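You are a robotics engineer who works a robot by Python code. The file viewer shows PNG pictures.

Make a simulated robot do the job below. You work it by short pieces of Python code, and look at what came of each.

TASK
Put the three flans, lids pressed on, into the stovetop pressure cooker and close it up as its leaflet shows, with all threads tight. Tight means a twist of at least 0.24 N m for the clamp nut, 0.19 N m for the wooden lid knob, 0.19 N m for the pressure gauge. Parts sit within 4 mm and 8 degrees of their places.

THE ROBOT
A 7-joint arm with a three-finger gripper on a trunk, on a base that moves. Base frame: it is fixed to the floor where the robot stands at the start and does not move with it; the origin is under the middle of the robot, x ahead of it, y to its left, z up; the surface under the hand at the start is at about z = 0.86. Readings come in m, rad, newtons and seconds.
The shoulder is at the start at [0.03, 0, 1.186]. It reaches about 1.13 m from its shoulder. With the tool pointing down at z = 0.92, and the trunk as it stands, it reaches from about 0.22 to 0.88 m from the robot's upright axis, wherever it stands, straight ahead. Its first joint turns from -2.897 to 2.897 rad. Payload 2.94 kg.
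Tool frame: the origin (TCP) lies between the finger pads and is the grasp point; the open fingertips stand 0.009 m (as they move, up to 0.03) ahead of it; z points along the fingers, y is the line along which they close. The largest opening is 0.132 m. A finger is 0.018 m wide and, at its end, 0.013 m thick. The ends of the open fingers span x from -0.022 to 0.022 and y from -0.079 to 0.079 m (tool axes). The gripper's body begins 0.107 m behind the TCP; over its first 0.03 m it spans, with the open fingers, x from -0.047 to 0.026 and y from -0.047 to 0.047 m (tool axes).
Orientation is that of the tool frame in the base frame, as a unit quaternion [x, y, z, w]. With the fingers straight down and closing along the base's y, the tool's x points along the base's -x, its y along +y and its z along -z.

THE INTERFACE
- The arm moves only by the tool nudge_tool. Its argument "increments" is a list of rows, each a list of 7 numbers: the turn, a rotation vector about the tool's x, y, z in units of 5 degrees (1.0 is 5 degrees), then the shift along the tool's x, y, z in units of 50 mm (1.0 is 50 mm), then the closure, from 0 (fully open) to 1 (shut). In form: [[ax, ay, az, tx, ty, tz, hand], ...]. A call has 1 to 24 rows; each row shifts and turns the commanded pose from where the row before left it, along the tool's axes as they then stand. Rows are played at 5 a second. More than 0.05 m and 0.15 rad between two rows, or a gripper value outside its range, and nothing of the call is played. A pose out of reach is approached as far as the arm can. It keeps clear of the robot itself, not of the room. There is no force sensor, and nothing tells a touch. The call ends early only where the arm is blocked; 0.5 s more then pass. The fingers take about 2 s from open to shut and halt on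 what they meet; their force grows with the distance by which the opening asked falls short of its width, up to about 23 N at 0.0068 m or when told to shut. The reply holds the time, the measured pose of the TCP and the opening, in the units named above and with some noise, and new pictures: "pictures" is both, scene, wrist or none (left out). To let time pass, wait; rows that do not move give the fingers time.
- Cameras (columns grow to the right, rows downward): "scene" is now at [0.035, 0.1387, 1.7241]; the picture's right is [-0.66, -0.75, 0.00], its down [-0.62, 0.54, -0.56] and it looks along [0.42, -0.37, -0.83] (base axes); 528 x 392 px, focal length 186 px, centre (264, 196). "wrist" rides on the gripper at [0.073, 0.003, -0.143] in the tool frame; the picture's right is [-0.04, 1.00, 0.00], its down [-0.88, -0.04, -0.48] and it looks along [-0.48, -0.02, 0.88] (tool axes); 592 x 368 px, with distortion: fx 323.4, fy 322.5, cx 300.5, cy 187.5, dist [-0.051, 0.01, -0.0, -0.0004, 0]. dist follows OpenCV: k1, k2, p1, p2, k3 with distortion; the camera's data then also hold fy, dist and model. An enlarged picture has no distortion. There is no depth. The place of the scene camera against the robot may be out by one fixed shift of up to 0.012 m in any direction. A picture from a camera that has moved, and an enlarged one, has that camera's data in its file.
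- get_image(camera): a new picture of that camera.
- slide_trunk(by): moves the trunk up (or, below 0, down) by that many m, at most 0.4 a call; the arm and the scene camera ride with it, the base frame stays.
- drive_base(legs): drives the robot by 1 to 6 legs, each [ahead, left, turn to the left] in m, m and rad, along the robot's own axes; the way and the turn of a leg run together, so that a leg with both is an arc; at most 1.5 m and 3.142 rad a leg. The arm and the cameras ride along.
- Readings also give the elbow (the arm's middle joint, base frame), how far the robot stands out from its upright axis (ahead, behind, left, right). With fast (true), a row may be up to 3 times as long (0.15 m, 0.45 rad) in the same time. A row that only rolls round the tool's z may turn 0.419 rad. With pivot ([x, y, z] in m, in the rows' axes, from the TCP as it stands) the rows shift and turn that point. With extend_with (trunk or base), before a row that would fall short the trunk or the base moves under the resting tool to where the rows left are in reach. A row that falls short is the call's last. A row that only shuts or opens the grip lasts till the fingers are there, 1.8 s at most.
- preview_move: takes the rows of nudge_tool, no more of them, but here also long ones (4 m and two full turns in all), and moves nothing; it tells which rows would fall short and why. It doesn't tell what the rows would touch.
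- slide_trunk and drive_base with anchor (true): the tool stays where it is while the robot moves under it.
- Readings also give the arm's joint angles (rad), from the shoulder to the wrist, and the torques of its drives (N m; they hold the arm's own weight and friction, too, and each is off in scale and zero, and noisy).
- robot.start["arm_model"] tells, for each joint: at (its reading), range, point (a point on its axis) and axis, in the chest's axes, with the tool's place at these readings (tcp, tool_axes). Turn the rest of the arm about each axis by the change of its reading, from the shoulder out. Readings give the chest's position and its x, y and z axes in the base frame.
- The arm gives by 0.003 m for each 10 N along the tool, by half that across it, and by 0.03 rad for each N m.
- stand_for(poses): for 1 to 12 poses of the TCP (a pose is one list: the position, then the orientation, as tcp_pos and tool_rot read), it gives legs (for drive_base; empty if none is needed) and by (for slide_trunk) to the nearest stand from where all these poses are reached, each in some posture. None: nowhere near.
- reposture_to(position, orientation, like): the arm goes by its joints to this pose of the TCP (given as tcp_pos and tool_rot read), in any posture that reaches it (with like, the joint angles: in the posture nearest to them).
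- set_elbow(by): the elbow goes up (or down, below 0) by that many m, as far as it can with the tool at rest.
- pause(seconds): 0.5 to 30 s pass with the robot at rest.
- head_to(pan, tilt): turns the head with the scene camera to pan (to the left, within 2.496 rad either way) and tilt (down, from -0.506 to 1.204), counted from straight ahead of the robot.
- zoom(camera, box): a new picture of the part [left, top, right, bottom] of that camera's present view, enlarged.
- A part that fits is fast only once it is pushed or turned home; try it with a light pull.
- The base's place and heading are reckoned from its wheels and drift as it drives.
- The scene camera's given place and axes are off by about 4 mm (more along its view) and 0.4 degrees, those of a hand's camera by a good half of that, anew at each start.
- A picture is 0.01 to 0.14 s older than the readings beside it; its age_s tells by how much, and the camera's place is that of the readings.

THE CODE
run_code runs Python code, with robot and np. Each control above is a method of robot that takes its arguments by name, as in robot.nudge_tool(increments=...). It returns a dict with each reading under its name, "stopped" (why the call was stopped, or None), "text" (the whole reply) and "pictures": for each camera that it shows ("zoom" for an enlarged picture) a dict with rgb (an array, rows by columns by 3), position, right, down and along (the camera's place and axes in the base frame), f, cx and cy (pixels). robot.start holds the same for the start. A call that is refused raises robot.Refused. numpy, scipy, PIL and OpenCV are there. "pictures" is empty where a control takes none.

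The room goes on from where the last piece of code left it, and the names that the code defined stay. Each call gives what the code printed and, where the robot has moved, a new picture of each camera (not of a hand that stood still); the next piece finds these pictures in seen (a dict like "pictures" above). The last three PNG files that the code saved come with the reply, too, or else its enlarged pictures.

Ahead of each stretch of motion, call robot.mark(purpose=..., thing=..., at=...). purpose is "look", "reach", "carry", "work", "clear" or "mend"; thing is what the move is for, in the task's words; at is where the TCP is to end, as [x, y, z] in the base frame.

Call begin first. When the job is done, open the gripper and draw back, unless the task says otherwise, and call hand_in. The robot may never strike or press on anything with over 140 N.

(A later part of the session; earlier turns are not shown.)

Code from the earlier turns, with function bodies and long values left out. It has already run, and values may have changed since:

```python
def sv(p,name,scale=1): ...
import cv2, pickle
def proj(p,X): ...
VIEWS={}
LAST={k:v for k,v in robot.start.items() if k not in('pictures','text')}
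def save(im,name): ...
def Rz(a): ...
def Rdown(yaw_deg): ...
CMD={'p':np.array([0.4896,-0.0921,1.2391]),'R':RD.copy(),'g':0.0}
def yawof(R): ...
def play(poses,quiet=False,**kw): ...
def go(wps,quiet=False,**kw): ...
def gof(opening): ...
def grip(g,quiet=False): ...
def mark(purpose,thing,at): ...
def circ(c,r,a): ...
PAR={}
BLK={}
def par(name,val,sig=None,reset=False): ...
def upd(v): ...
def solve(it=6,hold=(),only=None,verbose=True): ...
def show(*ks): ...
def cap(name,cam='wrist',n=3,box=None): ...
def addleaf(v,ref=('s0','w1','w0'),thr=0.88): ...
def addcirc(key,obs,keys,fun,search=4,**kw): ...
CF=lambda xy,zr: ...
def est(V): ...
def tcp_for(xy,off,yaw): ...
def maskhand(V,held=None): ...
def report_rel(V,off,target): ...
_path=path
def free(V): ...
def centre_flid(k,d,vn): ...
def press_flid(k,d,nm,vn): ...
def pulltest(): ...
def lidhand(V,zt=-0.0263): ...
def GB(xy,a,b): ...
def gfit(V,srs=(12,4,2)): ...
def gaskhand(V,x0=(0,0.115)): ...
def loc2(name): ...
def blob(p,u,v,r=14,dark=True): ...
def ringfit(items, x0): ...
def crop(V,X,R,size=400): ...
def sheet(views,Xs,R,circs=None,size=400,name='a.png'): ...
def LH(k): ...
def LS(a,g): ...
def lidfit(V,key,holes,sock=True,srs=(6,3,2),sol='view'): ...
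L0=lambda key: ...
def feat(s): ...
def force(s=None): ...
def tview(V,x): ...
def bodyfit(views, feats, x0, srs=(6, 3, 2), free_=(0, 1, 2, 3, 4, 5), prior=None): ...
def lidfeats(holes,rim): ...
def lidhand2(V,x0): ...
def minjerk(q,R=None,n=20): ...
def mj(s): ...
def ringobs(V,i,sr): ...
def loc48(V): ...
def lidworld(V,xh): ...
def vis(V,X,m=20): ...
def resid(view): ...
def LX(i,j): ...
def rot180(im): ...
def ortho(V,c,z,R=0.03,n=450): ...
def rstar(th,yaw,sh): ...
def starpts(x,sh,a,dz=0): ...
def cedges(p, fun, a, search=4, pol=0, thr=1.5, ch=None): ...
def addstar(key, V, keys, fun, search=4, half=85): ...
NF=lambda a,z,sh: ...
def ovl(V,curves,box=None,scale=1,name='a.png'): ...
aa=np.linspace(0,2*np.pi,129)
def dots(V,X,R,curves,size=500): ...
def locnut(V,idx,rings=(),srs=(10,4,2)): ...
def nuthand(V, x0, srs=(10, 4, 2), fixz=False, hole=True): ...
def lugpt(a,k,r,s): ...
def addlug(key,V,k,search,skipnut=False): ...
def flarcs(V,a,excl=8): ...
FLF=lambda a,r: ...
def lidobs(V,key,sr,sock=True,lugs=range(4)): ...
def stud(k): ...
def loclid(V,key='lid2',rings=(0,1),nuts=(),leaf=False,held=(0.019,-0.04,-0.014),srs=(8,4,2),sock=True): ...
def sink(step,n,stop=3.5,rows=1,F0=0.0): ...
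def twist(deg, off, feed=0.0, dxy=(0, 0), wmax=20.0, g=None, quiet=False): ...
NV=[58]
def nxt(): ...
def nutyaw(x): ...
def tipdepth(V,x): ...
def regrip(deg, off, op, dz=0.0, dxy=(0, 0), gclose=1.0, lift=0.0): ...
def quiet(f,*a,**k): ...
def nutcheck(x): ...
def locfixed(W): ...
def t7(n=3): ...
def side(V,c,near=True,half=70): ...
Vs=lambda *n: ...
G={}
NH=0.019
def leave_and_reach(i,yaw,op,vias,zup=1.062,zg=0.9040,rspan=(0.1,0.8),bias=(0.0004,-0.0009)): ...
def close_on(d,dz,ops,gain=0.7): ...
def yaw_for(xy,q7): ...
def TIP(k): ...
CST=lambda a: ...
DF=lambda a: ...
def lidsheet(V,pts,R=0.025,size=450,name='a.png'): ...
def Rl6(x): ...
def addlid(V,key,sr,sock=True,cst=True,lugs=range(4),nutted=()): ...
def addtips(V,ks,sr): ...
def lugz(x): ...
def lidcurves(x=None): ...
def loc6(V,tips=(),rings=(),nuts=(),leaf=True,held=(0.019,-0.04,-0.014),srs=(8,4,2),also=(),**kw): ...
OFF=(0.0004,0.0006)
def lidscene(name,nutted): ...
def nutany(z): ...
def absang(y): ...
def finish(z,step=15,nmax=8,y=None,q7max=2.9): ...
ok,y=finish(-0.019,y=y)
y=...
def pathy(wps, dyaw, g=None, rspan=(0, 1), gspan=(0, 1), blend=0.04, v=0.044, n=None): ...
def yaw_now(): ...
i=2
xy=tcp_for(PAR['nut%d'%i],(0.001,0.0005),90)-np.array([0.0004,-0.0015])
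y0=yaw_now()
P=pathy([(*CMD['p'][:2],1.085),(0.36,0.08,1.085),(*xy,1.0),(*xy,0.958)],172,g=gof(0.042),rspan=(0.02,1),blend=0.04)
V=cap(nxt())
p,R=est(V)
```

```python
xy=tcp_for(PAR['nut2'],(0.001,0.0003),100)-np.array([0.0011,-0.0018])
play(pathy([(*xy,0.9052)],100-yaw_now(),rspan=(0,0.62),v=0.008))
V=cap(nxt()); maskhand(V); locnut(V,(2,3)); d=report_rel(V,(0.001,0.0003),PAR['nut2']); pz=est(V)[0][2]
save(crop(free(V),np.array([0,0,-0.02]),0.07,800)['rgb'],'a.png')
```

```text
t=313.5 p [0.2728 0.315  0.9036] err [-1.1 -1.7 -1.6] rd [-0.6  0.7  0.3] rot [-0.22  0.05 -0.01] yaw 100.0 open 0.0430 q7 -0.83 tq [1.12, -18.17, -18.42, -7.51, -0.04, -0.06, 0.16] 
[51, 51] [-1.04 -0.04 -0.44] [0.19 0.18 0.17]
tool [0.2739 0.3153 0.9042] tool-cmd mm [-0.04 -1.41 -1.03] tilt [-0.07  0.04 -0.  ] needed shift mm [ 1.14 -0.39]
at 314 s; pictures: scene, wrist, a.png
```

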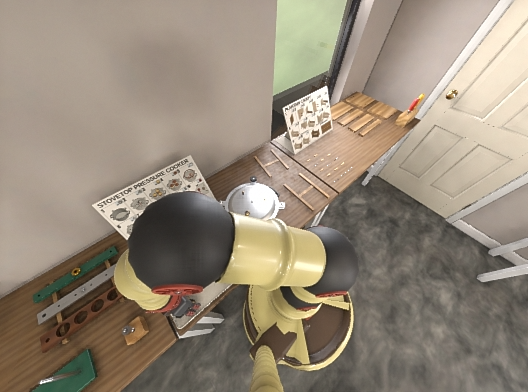

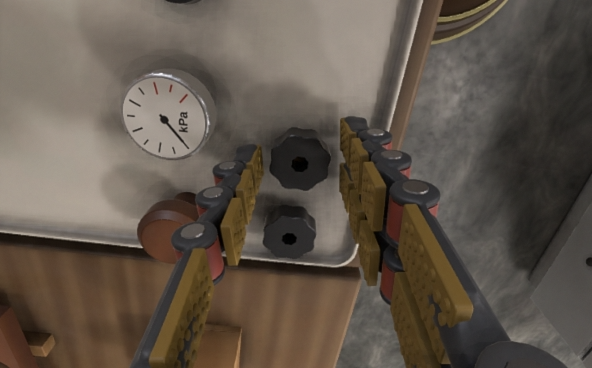

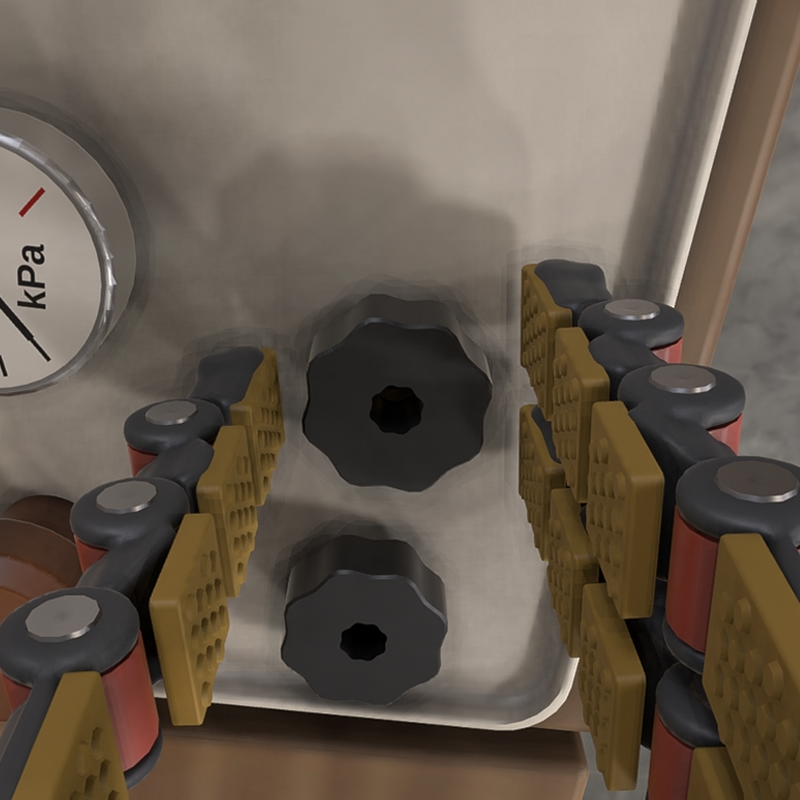

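```python
p0=CMD['p'].copy(); p=p0+np.array([0.7*d[0],0.7*d[1],0])
play([(p0+(p-p0)*0.6,Rdown(95),gof(0.039)),(p,Rdown(90.5),gof(0.036)),(p,Rdown(90.5),1.0)])
V=cap(nxt()); maskhand(V); locnut(V,(3,)); pt,_=est(V); xn=nuthand(V,[0.001,0.0005,PAR['nutz'][0]-pt[2],0],fixz=True)
k=2; yaw=yaw_for(stud(k),-2.88); xy=tcp_for(stud(k),xn,yaw)-np.array([0.0002,-0.0015]); zt=stud(k)[2]-xn[2]+NH; print(yaw,xy,zt)
LK='lid7'; par(LK,[0.4206,-0.1236,0.9956,np.radians(2.15),0,0],[0.001,0.001,0.0007,0.005,0.002,0.002],reset=True)
if 0.030<LAST['opening']<0.034 and abs(xn[0]-0.001)<0.002:
    mark('carry','clamp nut',[*xy,zt-0.013])
    go([(*CMD['p'][:2],0.98),(0.29,0.12,1.08),(*xy,1.08),(*xy,zt+0.005)],R=Rdown(yaw),rspan=(0.12,0.88),blend=0.04,v=0.042)
    V=cap(nxt()); loc6(V,nutted=(1,3),leaf=False,also=(LK,)); x2=nuthand(V,xn,srs=(6,3,2),fixz=True); d=report_rel(V,x2,stud(k)); print('over tip',(est(V)[0][2]+xn[2]-NH-stud(k)[2])*1e3); show(LK)
im=V['rgb'].copy()
def fullview(V,curves,name='a.png'):
    im=V['rgb'].copy(); cols=[(0,255,0),(255,0,255),(0,255,255),(255,255,0),(255,0,0),(0,128,255)]
    for i,c in enumerate(curves):
        c=c[(c-V['position'])@V['along']>0.02]
        for u in proj(V,c):
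            if abs(u).max()<5000: cv2.circle(im,(int(u[0]*16),int(u[1]*16)),18,cols[i%6],-1,cv2.LINE_AA,4)
    save(im,name)
fullview(V,lidcurves())
```

```text
t=315.0 p [0.2731 0.3154 0.9045] err [-1.6 -1.  -0.7] rd [-0.5  0.7  0.9] rot [ 0.07 -0.11  0.22] yaw 90.7 open 0.0325 q7 -0.67 tq [1.18, -18.73, -17.75, -7.07, 0.01, 0.09, 0.2] 
[49] [-0.99  0.46 -0.03] [0.23 0.25 0.37]
nut in hand mm [ -0.11   0.71 -18.08] yaw -0.6 42 39 22 med 0.20
130.02957098234367 [ 0.325  -0.2252] 1.050981248485697
t=319.7 p [ 0.3259 -0.2269  1.053 ] err [ 0.9 -1.7 -3. ] rd [-0.9  1.5  0.8] rot [-0.2   0.14  0.07] yaw 130.1 open 0.0325 q7 -2.92 tq [0.23, -12.93, -16.99, -11.18, -0.03, -0.05, 0.18] 
 loc 0 [] {'fl': 9, 'foot': 19, 'sock': 11} v [-0.48  0.35 -0.04] sd [0.58 0.57 0.53] med 0.69
nut in hand mm [ -0.15   0.72 -18.08] yaw -0.6 41 31 37 med 0.14
tool [ 0.3259 -0.2267  1.0531] tool-cmd mm [ 0.92 -1.53 -2.84] tilt [-0.33  0.22  0.09] needed shift mm [-0.67  0.17]
over tip 2.157574048879951
lid7 [ 0.4202 -0.1247  0.9954  0.0301  0.0074 -0.0042] sd mm [0.61 0.59 0.51 2.25 1.57 1.79]
at 320 s; pictures: scene, wrist, a.png
```

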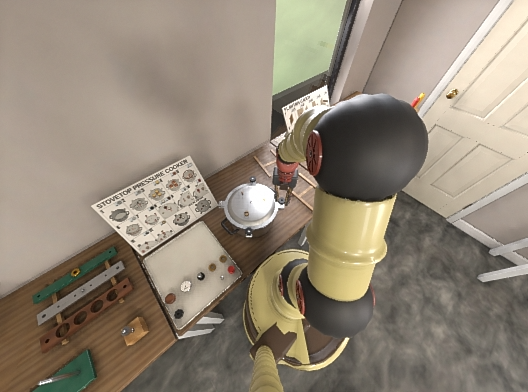

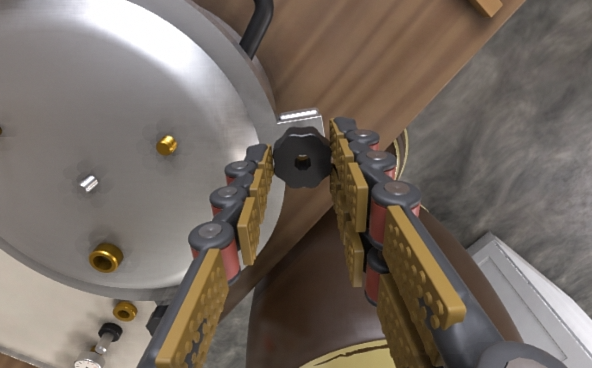

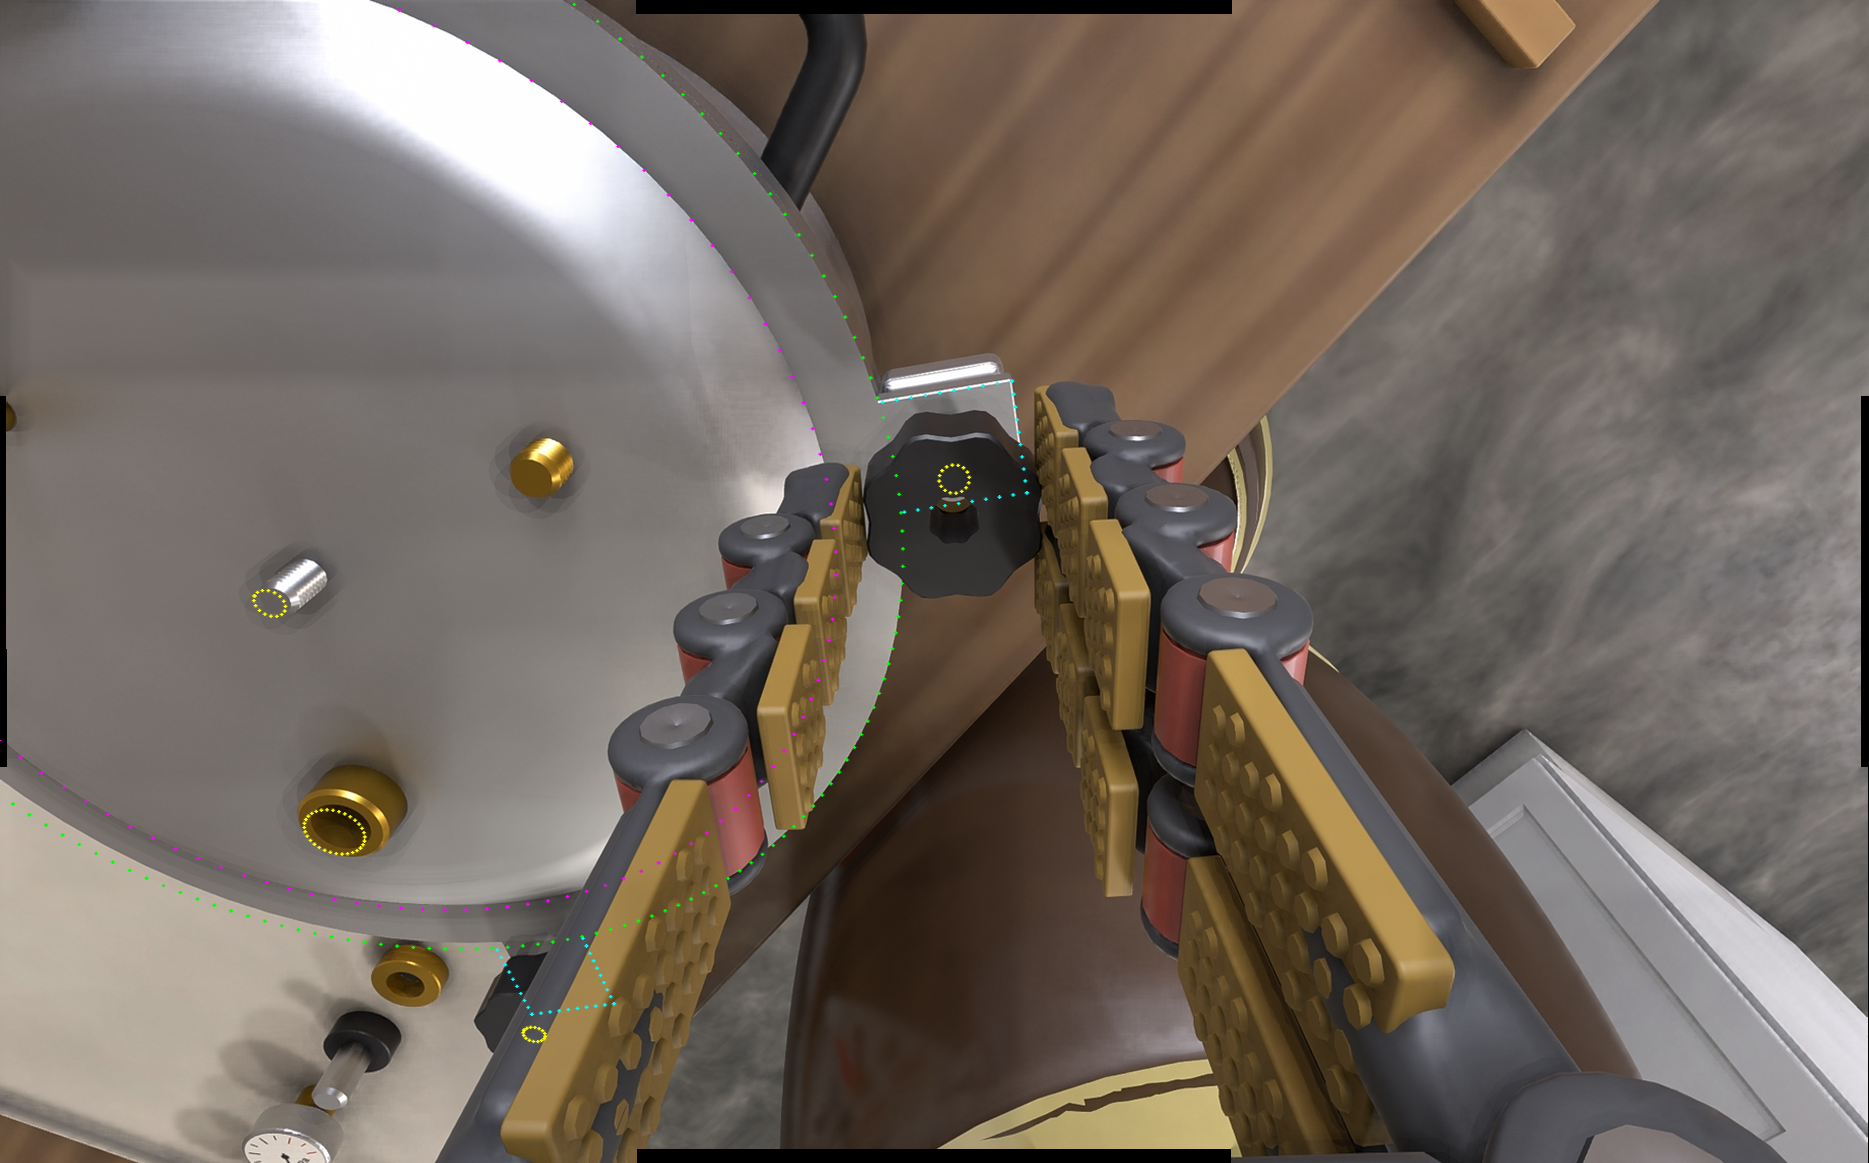

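```python
V=VIEWS['w%d'%NV[0]]; PAR['v_'+V['name']][:]=0; upd(V)
par(LK,[0.4204,-0.1236,0.9956,np.radians(2.15),0,0],[0.002,0.002,0.0007,0.01,0.002,0.002],reset=True)
for kk in [kk for kk in BLK if kk[1]==V['name']]: del BLK[kk]
W=cap('s17','scene',6,[88,150,300,335]); addleaf('s17')
for sr in(3,2): [ringobs(W,i,sr) for i in(0,1)]; solve(only=['v_s17'],verbose=False)
for sr in(4,3,2): n=addlid(W,LK,sr,cst=False,nutted=(1,2,3)); solve(only=[LK],verbose=False)
show('v_s17',LK); print(np.degrees(PAR[LK][3:]),n)
for sr in(16,8,4,2): n=addlid(V,LK,sr,nutted=(1,3)); m=ringobs(V,0,sr) if vis(V,[*PAR['ring0'],0.877]) and 0 else 0; m=ringobs(V,1,sr); solve(only=['v_'+V['name']],verbose=False); print(sr,n,m,np.round(PAR['v_'+V['name']]*1e3,2))
print([(k_,round(float(np.median(np.abs(r))),2)) for k_,r in resid(V['name'])])
fullview(V,lidcurves()+[circ([*PAR['ring1'],0.8771],0.0087,aa[::4]),circ(G['wt'][:3],0.006,aa[::8]),circ(G['gauge'][:3],0.019,aa[::4])])
q=crop(W,np.array([*PAR['pot'],1.0]),0.18,1000); fullview(q,lidcurves(),'b.png')
```

```text
v_s17 [ 0.    0.1  -0.62] [0.007 0.011 0.006] sd [ 0.  0. -0.] [0. 0. 0.]
lid7 [ 0.4193 -0.1234  0.9966  0.0317 -0.0001 -0.0017] sd mm [0.24 0.15 0.41 1.23 1.23 1.21]
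[ 1.8146 -0.0051 -0.0983] {'fl': 70, 'foot': 67, 'sock': 30, 'l0-1': 25, 'e0': 21}
16 {'fl': 28, 'foot': 18, 'sock': 30, 'cst': 17} [0] [ 0.18  2.02 -1.41 -1.81 -1.3  -0.81]
8 {'fl': 30, 'foot': 18, 'sock': 25, 'cst': 15} [0] [ 0.03  2.57 -1.89 -0.78 -0.35  1.06]
4 {'fl': 30, 'foot': 19, 'sock': 30, 'cst': 14} [0] [ 0.03  2.6  -1.88 -0.95 -0.37  1.44]
2 {'fl': 32, 'foot': 19, 'sock': 30, 'cst': 14} [0] [ 0.03  2.59 -1.88 -0.95 -0.37  1.36]
[('lidfl', 0.38), ('lidfoot', 0.23), ('lidsock', 0.22), ('lidcst', 0.58)]
at 320 s; pictures: a.png, b.png
```

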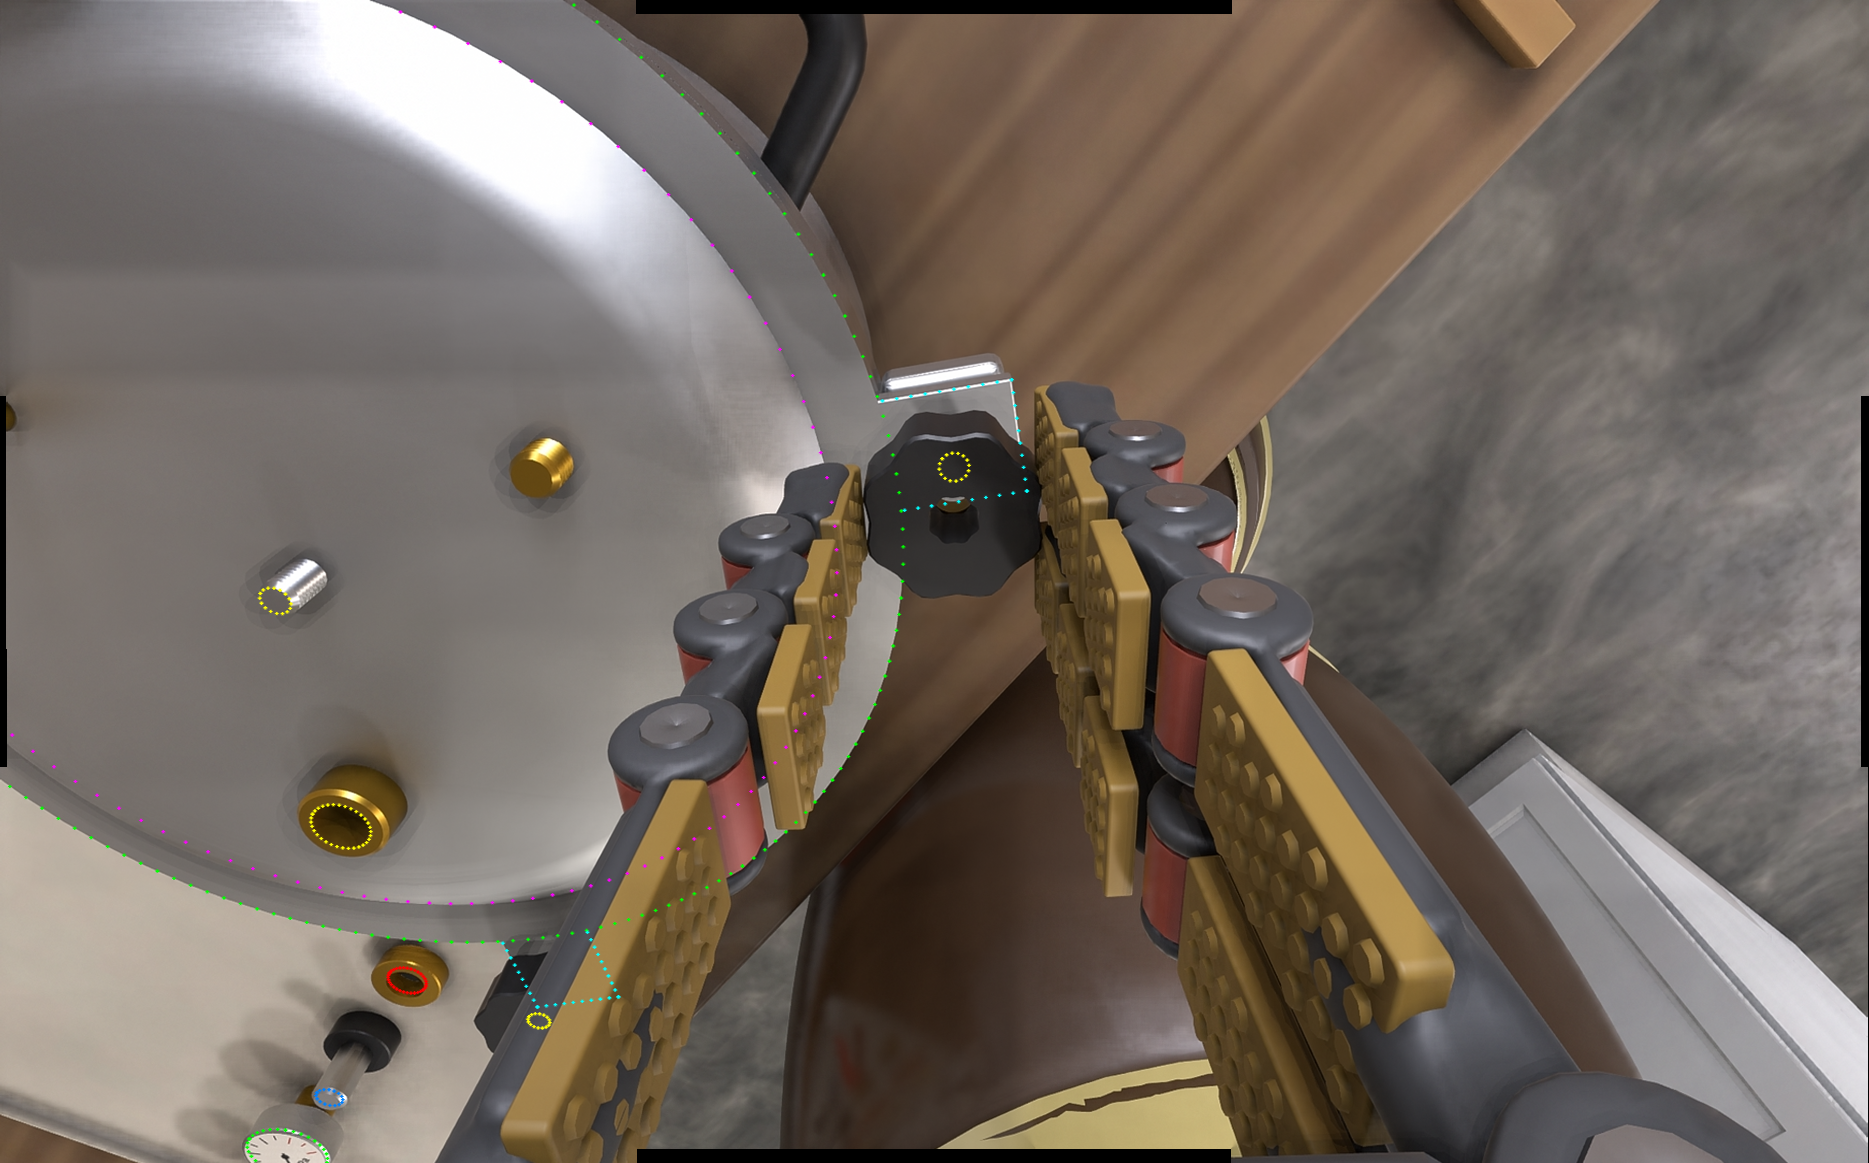

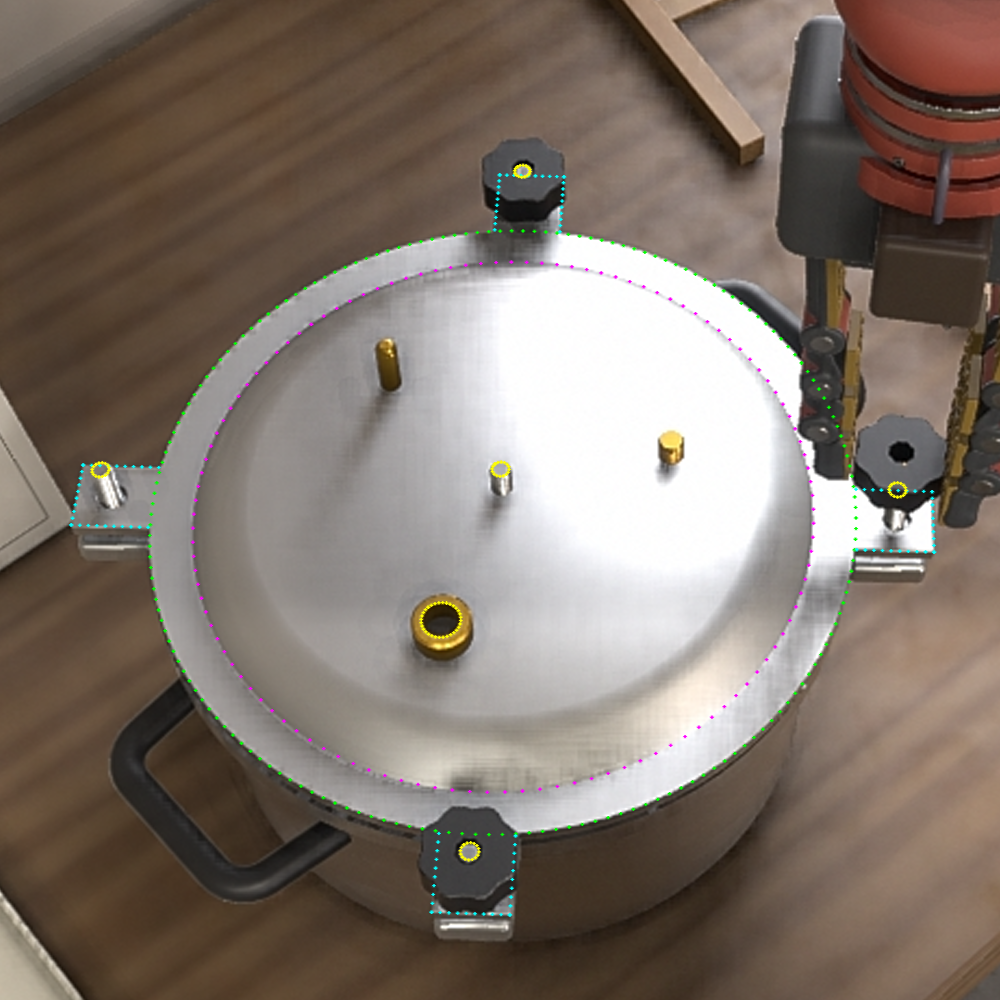

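```python
par('wtT',G['wt'],reset=True); par('gT',G['gauge'],reset=True); ID=lambda a:tuple(a)
def trayobs(V,sr,wt=True,gauge=True,rings=(0,1)):
    n=[addcirc('ring%d'%i,[V],['ring%d'%i,'ringtop'],CF,sr,pol=1,step=8,thr=1.0) for i in rings]
    if wt: n.append(addcirc('wtT',[V],['wtT'],ID,sr,step=12))
    if gauge: n.append(addcirc('gT',[V],['gT'],ID,sr,pol=-1,step=6))
    return n
V2=V; sav=V['valid'].copy(); 
par('pot2',PAR['pot'],[0.002,0.002],reset=True); par('tips2',PAR['tips'],[1e-5,1e-5,0.02],reset=True)
for sr in(6,3,2):
    V['valid']=np.ones_like(sav); m=trayobs(V,sr,rings=(1,)); V['valid']=sav
    n=addlid(V,LK,max(2,sr/2),nutted=(1,3)); t=[addcirc('tip%d'%j,[W],['pot2','tips2'],TIP(j),2,step=15) for j in(0,1,3)]; t2=trayobs(W,2)
    solve(only=['v_'+V['name'],LK,'v_s17','pot2','tips2'],verbose=False)
print(m,n,t,t2); show('v_'+V['name'],'v_s17',LK,'pot2','tips2'); print(np.degrees(PAR[LK][3:]),np.degrees(PAR['tips2'][2]),PAR['pot'])
print([(k_,round(float(np.median(np.abs(r))),2)) for k_,r in resid(V['name'])])
d=report_rel(V,x2,stud(k)); d2=report_rel(V,x2,TIP(k)(PAR['pot2'],PAR['tips2'])); print('over tip',(est(V)[0][2]+xn[2]-NH-stud(k)[2])*1e3)
ims=[]
for nm,kk in(('w54',1),('w55',1),('w75',3),('w76',3),(V['name'],2)):
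    Q=dict(VIEWS[nm]); Q['rgb']=np.clip(Q['rgb']*1.6,0,255).astype('uint8'); s=stud(kk)
    ims.append(dots(Q,s+[0,0,0.012],0.009,[circ(s,0.003,aa[::6]),circ(s-[0,0,0.001],0.004,aa[::6])],380))
save(np.hstack(ims),'a.png')
```

```text
[[45], [28], [29]] {'fl': 31, 'foot': 19, 'sock': 30, 'cst': 14} [[23], [24], [24]] [[45], [45], [22], [60]]
v_w81 [-0.3   0.91 -1.05] [ 0.005 -0.007 -0.066] sd [0.18 0.26 0.18] [0.032 0.031 0.029]
v_s17 [ 0.64 -0.26 -0.31] [-0.017 -0.029  0.002] sd [0.33 0.46 0.19] [0.025 0.022 0.014]
lid7 [ 0.4201 -0.124   0.9951  0.034  -0.0002 -0.0036] sd mm [0.12 0.09 0.16 0.79 0.49 0.82]
pot2 [ 0.4207 -0.1233] sd mm [0.12 0.1 ]
tips2 [0.1417 1.0139 0.0355] sd mm [0.01 0.01 0.53]
[ 1.9489 -0.0104 -0.2049] 2.033345090576965 [ 0.421  -0.1232]
[('ring1', 0.43), ('wtT', 0.23), ('gT', 0.16), ('lidfl', 0.42), ('lidfoot', 0.27), ('lidsock', 0.18), ('lidcst', 0.6)]
tool [ 0.326  -0.2264  1.0544] tool-cmd mm [ 1.02 -1.27 -1.62] tilt [-0.18  0.11  0.12] needed shift mm [-0.81 -0.14]
tool [ 0.326  -0.2264  1.0544] tool-cmd mm [ 1.02 -1.27 -1.62] tilt [-0.18  0.11  0.12] needed shift mm [-1.42  0.1 ]
over tip 3.3768217932315103
at 320 s; pictures: a.png
```

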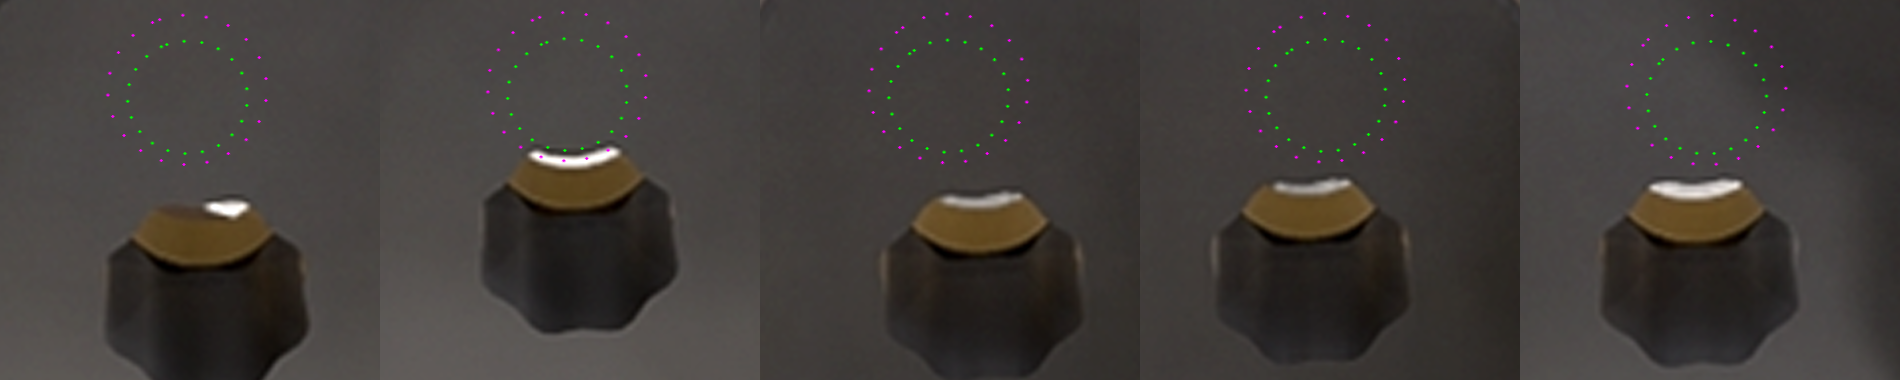

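```python
xn=x2.copy()
play(minjerk(CMD['p']+np.array([-0.0009,0,-0.0075]),None,n=5)); F=force(); print(F)
if F[2]<3.5:
    play(minjerk(CMD['p']+[0,0,-0.0088],None,n=4)); F=force(); print(F); y,td=nutcheck(xn)
    if td and td<7.6 and np.linalg.norm(F[:2])<6:
        mark('work','clamp nut',[*stud(k)[:2],1.034]); OFF=(0.0002,0.0006)
        r=twist(332,OFF,feed=0.002,wmax=23); tot=332; y,td=nutcheck(xn)
sv(VIEWS['tmp'],'a.png',2)
```

```text
t=321.1 p [ 0.3239 -0.2271  1.0469] err [-0.2 -2.  -1.6] rd [-0.9  1.6  0.1] rot [-0.16  0.05  0.19] yaw 130.2 open 0.0325 q7 -2.93 tq [1.84, -12.47, -16.35, -10.4, -0.23, 0.11, 0.19] 
[1.3409 1.0632 1.599 ]
t=322.0 p [ 0.3246 -0.2266  1.0376] err [ 0.5 -1.4 -2.1] rd [-1.1  1.9 -0.4] rot [-0.4  -0.01  0.16] yaw 130.2 open 0.0325 q7 -2.92 tq [0.49, -12.71, -16.98, -8.99, 0.25, 0.7, 0.2] 
[ 1.4987 -2.7145 -0.7398]
     nut in hand [-0.2   0.71] yaw -0.6 tip depth None
at 322 s; pictures: scene, wrist, a.png
```

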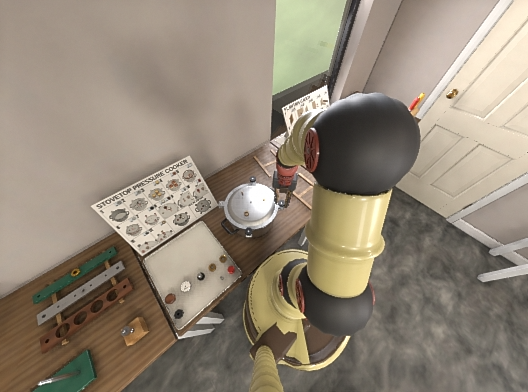

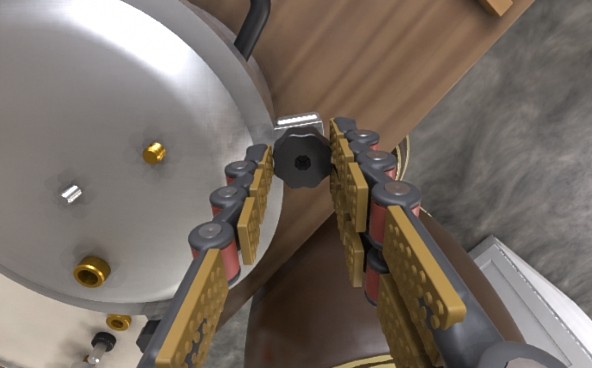

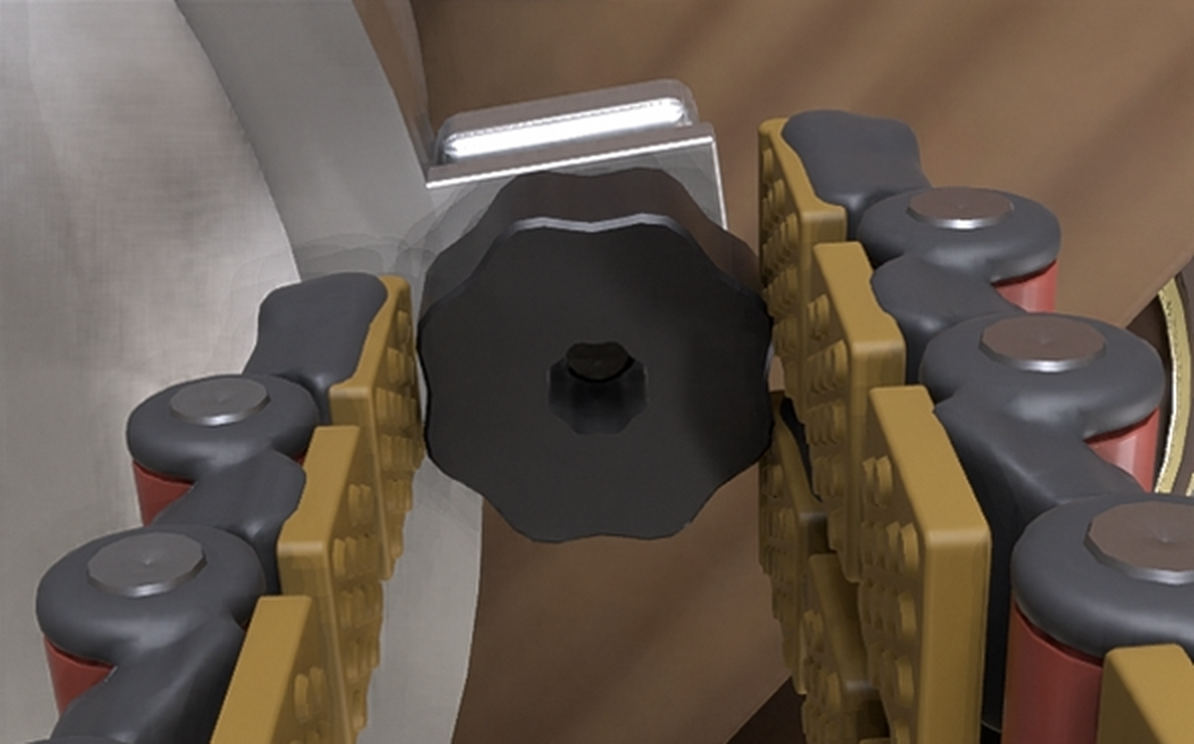

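```python
mark('work','clamp nut',[*stud(k)[:2],1.034]); OFF=(0.0002,0.0006)
r=twist(333,OFF,feed=0.003,dxy=(0.0002,-0.0004),wmax=23); tot=333; y,td=nutcheck(xn)
def strokes(n,z,lifts):
    global tot
    for i in range(n):
        F=force(); regrip(330,OFF,0.040,lift=lifts[i]); 
        r=twist(330,OFF,feed=0.00115,wmax=23); tot+=330; y,td=nutany(z)
        if r['joint torques'][6]-0.241>0.2 or r['stopped'] or (td and td<2.0): break
    return y,td
if td and td<6.2:
    y,td=strokes(3,-0.0183,(0.0012,0.0003,0.0003))
print(tot); sv(VIEWS['tmp'],'a.png',2)
```

```text
t 325.6 yaw 157.0 q7 2.89 lag -0.20 z cmd 1.0367 meas 1.0361 open 0.0325 F [-2.8  0.6  3.3] t7 -0.15
     nut in hand [-0.22  0.73] yaw -0.8 tip depth 5.33
  regrip t 330.8 yaw 127.0 q7 -2.88 open 0.0325 F [-1.9 -1.   0.1] t7 0.02 
  t 334.4 yaw 157.0 q7 2.88 lag -0.03 z cmd 1.0367 meas 1.0349 open 0.0325 F [-0.5 -0.4  1.6] t7 0.01
     nut in hand [-0.04  0.01] yaw -16.2 abs 5.9 tip depth 4.18 score 76
  regrip t 339.9 yaw 127.0 q7 -2.87 open 0.0330 F [0.9 0.1 0.4] t7 -0.06 
  t 343.5 yaw 157.0 q7 2.88 lag -0.06 z cmd 1.0359 meas 1.0352 open 0.0326 F [ 1.4 -2.6 -0.3] t7 0.09
     nut in hand [0.8  0.31] yaw 13.2 abs 35.2 tip depth 3.06 score 74
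  regrip t 348.6 yaw 127.0 q7 -2.88 open 0.0326 F [-0.8 -0.6  0.5] t7 0.08 
  t 352.2 yaw 157.0 q7 2.88 lag -0.23 z cmd 1.0350 meas 1.0351 open 0.0326 F [ 3.9 -0.1  1.3] t7 0.07
     nut in hand [0.55 0.75] yaw -1.4 abs 20.6 tip depth 1.77 score 64
1323
at 352 s; pictures: scene, wrist, a.png
```

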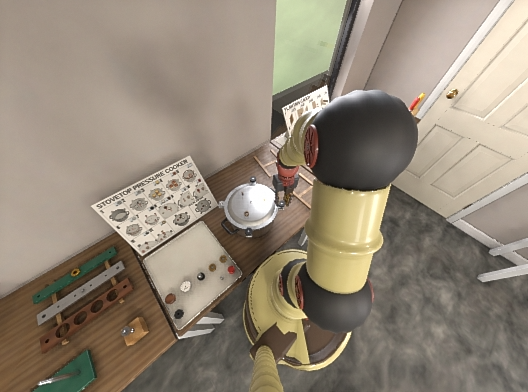

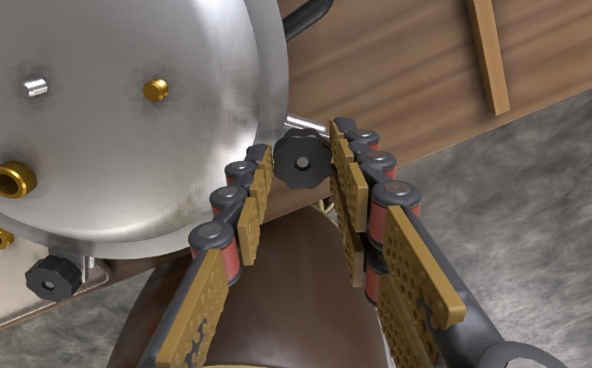

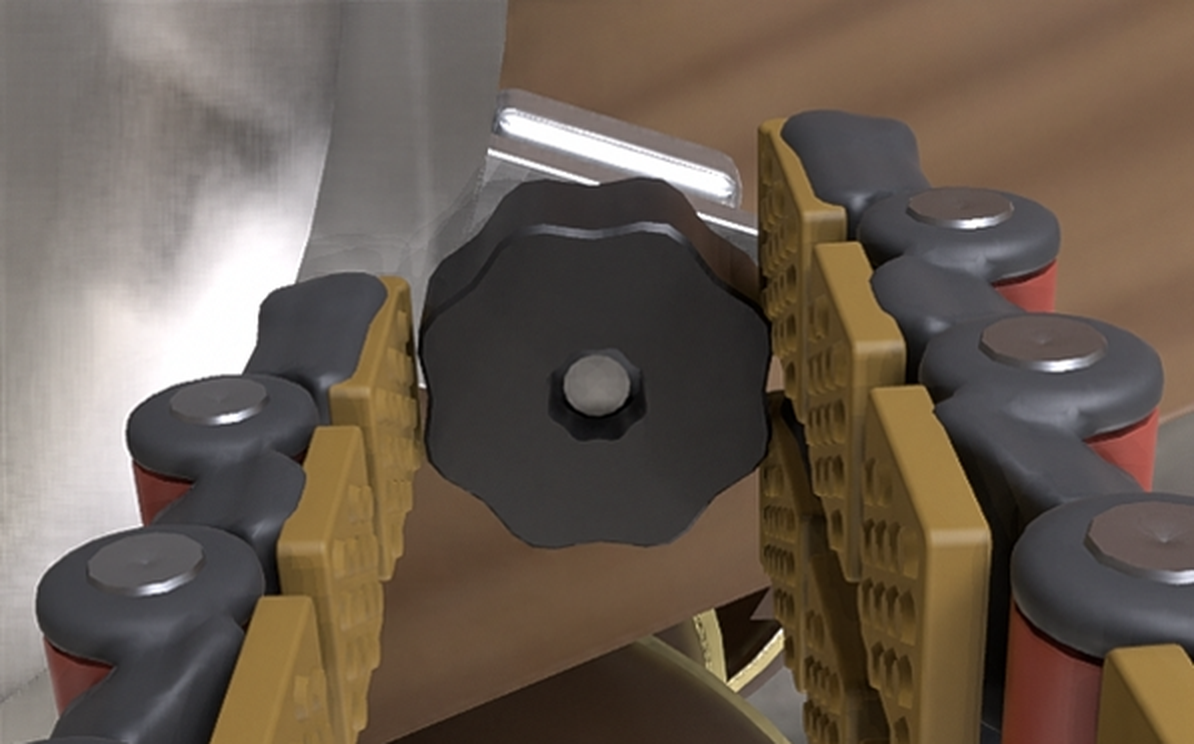

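```python
def tighten(z,first,step=35):
    global tot
    y,td=nutany(z); ph0=np.degrees(y[3]); deg=first
    while True:
        if LAST['joint angles'][6]+np.radians(deg)>2.9: print('wrist at its end'); return False
        r=twist(deg,OFF,feed=0.00125*deg/360,wmax=23); tot+=deg; y,td=nutany(z); ph=np.degrees(y[3])
        if abs((ph-ph0+22.5)%45-22.5)>7 or r['joint torques'][6]-0.241>0.19: break
        deg=step
    for i in range(7):
        if LAST['joint torques'][6]-0.241>0.42: return True
        dl=(24.5-ph)%45; dl=3 if (dl<3 or dl>40) else dl
        if LAST['joint angles'][6]+np.radians(dl)>2.9: print('wrist at its end'); return False
        r=twist(dl,OFF); y,td=nutany(z); ph=np.degrees(y[3])
    return LAST['joint torques'][6]-0.241>0.42
regrip(315,OFF,0.040,lift=0.0)
print(tighten(-0.0187,130),tot); W,x=lidscene('s18',(1,2,3)); sv(VIEWS['tmp'],'a.png',2)
```

```text
regrip t 357.1 yaw 112.0 q7 -2.61 open 0.0326 F [-1.3 -0.7  1.7] t7 -0.03 
     nut in hand [0.89 0.73] yaw -1.9 abs 20.2 tip depth 1.71 score 69
  t 358.9 yaw -18.0 q7 -0.35 lag 0.13 z cmd 1.0346 meas 1.0342 open 0.0326 F [-1.6 -0.8 -0.7] t7 0.10
     nut in hand [0.68 0.78] yaw -1.1 abs 25.9 tip depth 1.2 score 63
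  t 359.8 yaw -53.0 q7 0.25 lag 0.33 z cmd 1.0345 meas 1.0338 open 0.0326 F [-0.7  0.4  0.7] t7 0.25
     nut in hand [0.54 0.8 ] yaw -0.4 abs 36.6 tip depth 1.29 score 69
  t 360.7 yaw -77.9 q7 0.70 lag 0.32 z cmd 1.0345 meas 1.0331 open 0.0321 F [-1.6 -1.5  2.4] t7 0.30
     nut in hand [0.42 0.81] yaw 0.0 abs 12.2 tip depth 1.16 score 74
  t 361.7 yaw -102.3 q7 1.13 lag 0.30 z cmd 1.0345 meas 1.0333 open 0.0321 F [ 0.1  1.4 -1.2] t7 0.13
     nut in hand [1.13 0.77] yaw 7.5 abs 40.1 tip depth 1.1 score 78
  t 362.7 yaw -119.4 q7 1.40 lag 0.47 z cmd 1.0345 meas 1.0334 open 0.0312 F [5.5 5.3 1.2] t7 0.42
     nut in hand [3.07 0.07] yaw 21.7 abs 37.4 tip depth 1.19 score 74
  t 363.1 yaw -122.4 q7 1.45 lag 0.82 z cmd 1.0345 meas 1.0333 open 0.0312 F [5.4 4.7 1. ] t7 0.25
     nut in hand [3.07 0.05] yaw 21.7 abs 34.4 tip depth 1.14 score 76
  t 363.5 yaw -125.4 q7 1.50 lag 0.80 z cmd 1.0345 meas 1.0339 open 0.0312 F [ 7.2  4.3 -1.7] t7 0.21
     nut in hand [3.08 0.05] yaw 21.8 abs 31.4 tip depth 1.15 score 77
  t 364.0 yaw -128.4 q7 1.55 lag 0.61 z cmd 1.0345 meas 1.0334 open 0.0312 F [7.3 4.2 0.1] t7 0.37
     nut in hand [3.09 0.05] yaw 21.8 abs 28.5 tip depth 1.14 score 77
  t 364.5 yaw -131.4 q7 1.61 lag 0.66 z cmd 1.0345 meas 1.0333 open 0.0312 F [ 8.3  3.9 -3. ] t7 0.41
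     nut in hand [3.09 0.05] yaw 21.8 abs 25.4 tip depth 1.14 score 77
False 1488
  lid [ 0.419  -0.1232  0.9968] [ 1.68  0.05 -0.14] lugs [1.5  1.   0.86 1.36] {'fl': 76, 'foot': 68, 'sock': 30, 'l0-1': 25, 'e0': 21}
at 364 s; pictures: scene, wrist, a.png
```

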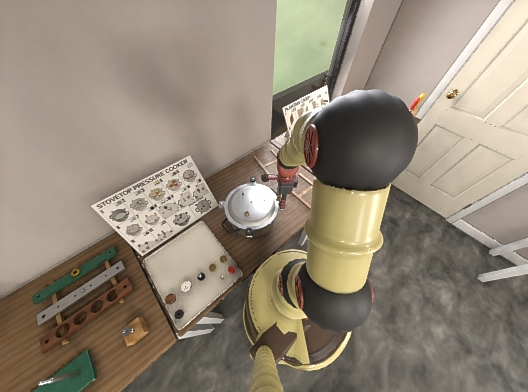

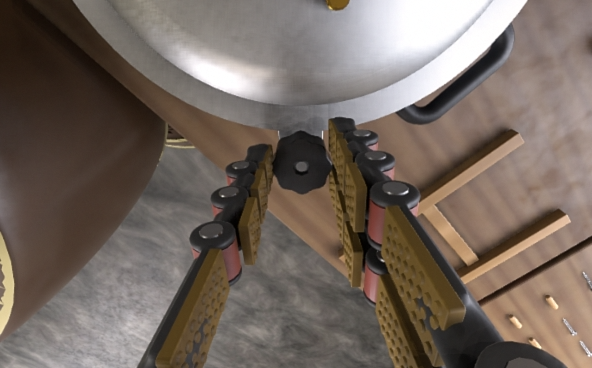

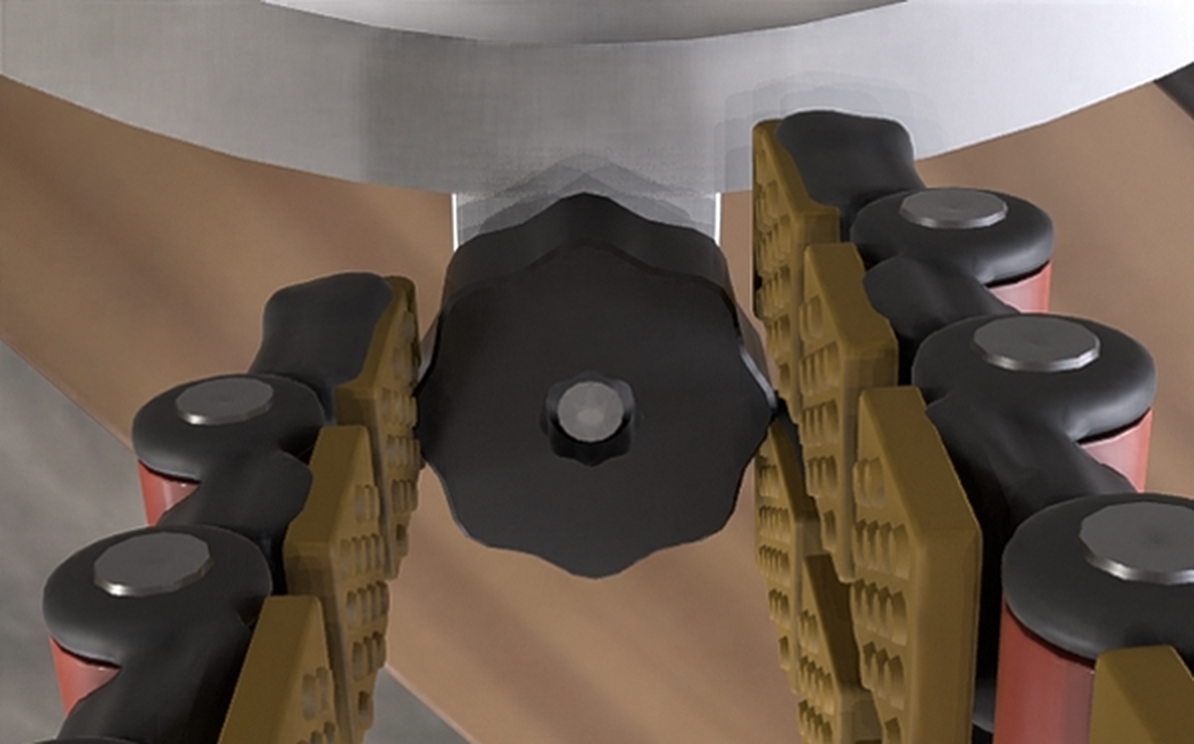

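```python
OFF2=(0.0031,0.0001); T=[]
for i in range(5):
    r=twist(12,OFF2,dxy=(0.0012,0.0006) if i==0 else (0,0)); y,td=nutany(-0.0187); T.append(r['joint torques'][6]-0.241)
    if abs(np.degrees(y[3])-21.8)>2 or T[-1]>0.5 or (len(T)>1 and np.mean(T[-2:])>0.43): break
sv(VIEWS['tmp'],'a.png',2)
```

```text
t 365.2 yaw -143.4 q7 1.82 lag 0.77 z cmd 1.0345 meas 1.0325 open 0.0312 F [ 4.4  3.  -2.2] t7 0.28
     nut in hand [3.07 0.07] yaw 21.8 abs 13.4 tip depth 1.06 score 77
  t 365.9 yaw -155.4 q7 2.04 lag 0.68 z cmd 1.0345 meas 1.0328 open 0.0312 F [ 2.5  1.9 -2.4] t7 0.42
     nut in hand [3.06 0.03] yaw 22.1 abs 1.7 tip depth 1.02 score 77
  t 366.7 yaw -167.4 q7 2.24 lag 0.72 z cmd 1.0345 meas 1.0327 open 0.0312 F [ 0.9  3.8 -0.7] t7 0.54
     nut in hand [3.   0.01] yaw 22.3 abs 35.0 tip depth 0.97 score 76
at 367 s; pictures: scene, wrist, a.png
```

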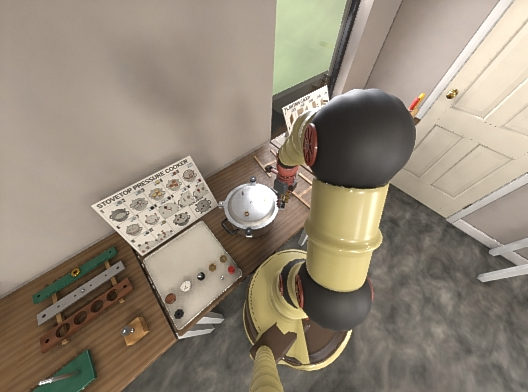

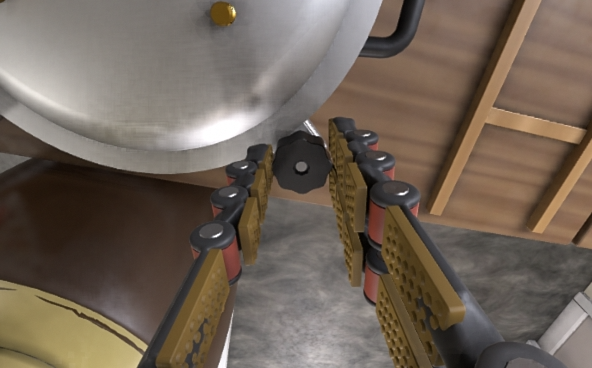

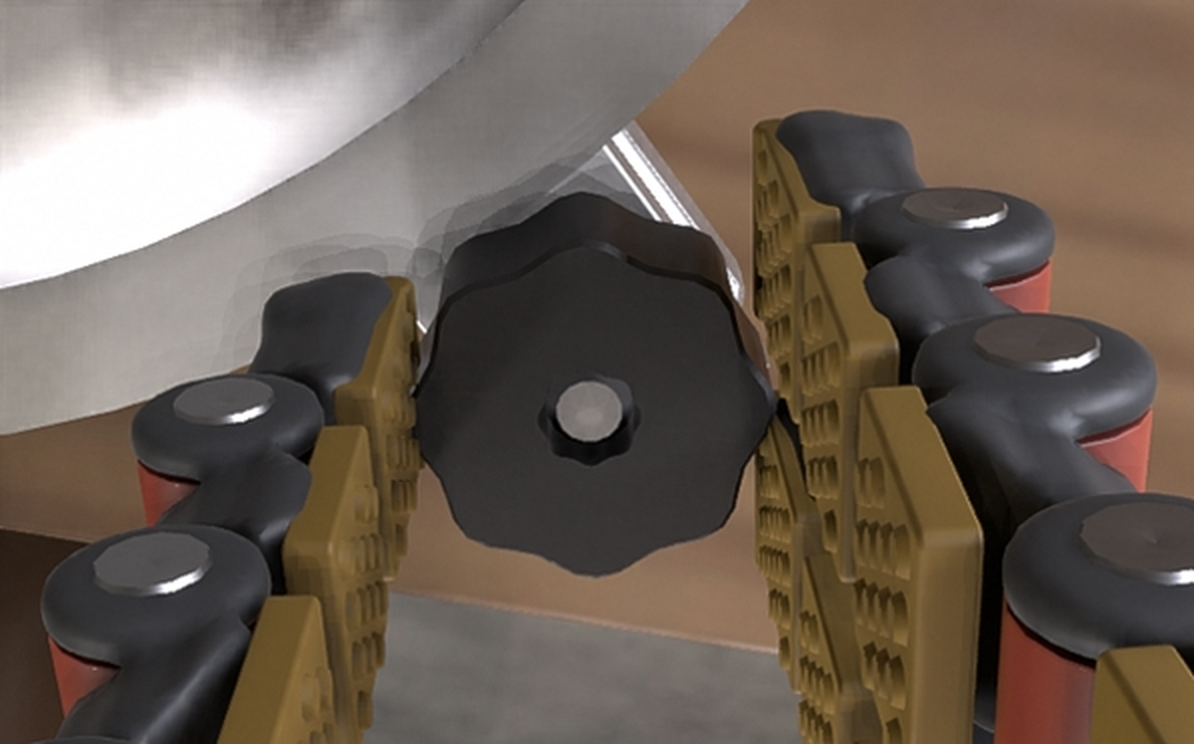

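```python
xy=tcp_for(PAR['nut3'],(0.001,0.0003),90)-np.array([0.0006,-0.0016])
mark('clear','clamp nut',[*CMD['p'][:2],1.07]); grip(gof(0.043),True)
mark('reach','clamp nut',[*xy,0.905])
y0=yaw_now(); P=pathy([(*CMD['p'][:2],1.08),(0.29,0.12,1.075),(*xy,1.02),(*xy,0.99)],180,rspan=(0.0,1),blend=0.04); print(y0,len(P))
play(P)
P=pathy([(*xy,0.9052)],90-yaw_now(),rspan=(0,0.66),v=0.02); print(len(P)); play(P)
V=cap(nxt()); maskhand(V)
for sr in(10,4,2): n=[addstar('nut3',V,['nut3','nutz','nsh'],NF,sr,half=100),trayobs(V,sr,wt=False,rings=())]; solve(only=['v_'+V['name']],verbose=False)
print(n); d=report_rel(V,(0.001,0.0003),PAR['nut3']); sv(V,'a.png')
```

```text
-167.36784302186896 24
t=373.5 p [0.2728 0.3633 0.9891] err [-1.5 -3.2 -0.9] rd [-0.1  2.2 -0.8] rot [-0.06  0.17  0.27] yaw 12.9 open 0.0421 q7 0.76 tq [0.24, -18.85, -18.63, -9.42, -0.03, -0.15, 0.27] 
16
t=377.0 p [0.2708 0.3641 0.9036] err [-3.5 -2.4 -1.6] rd [0.4 0.2 0.5] rot [-0.16  0.17 -0.2 ] yaw 89.8 open 0.0421 q7 -0.58 tq [0.34, -20.68, -17.73, -7.84, 0.0, -0.02, 0.33] 
[43, [[24]]]
tool [0.2725 0.3642 0.9033] tool-cmd mm [-1.87 -2.26 -1.91] tilt [-0.04  0.31 -0.13] needed shift mm [2.46 0.66]
at 377 s; pictures: scene, wrist, a.png
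```

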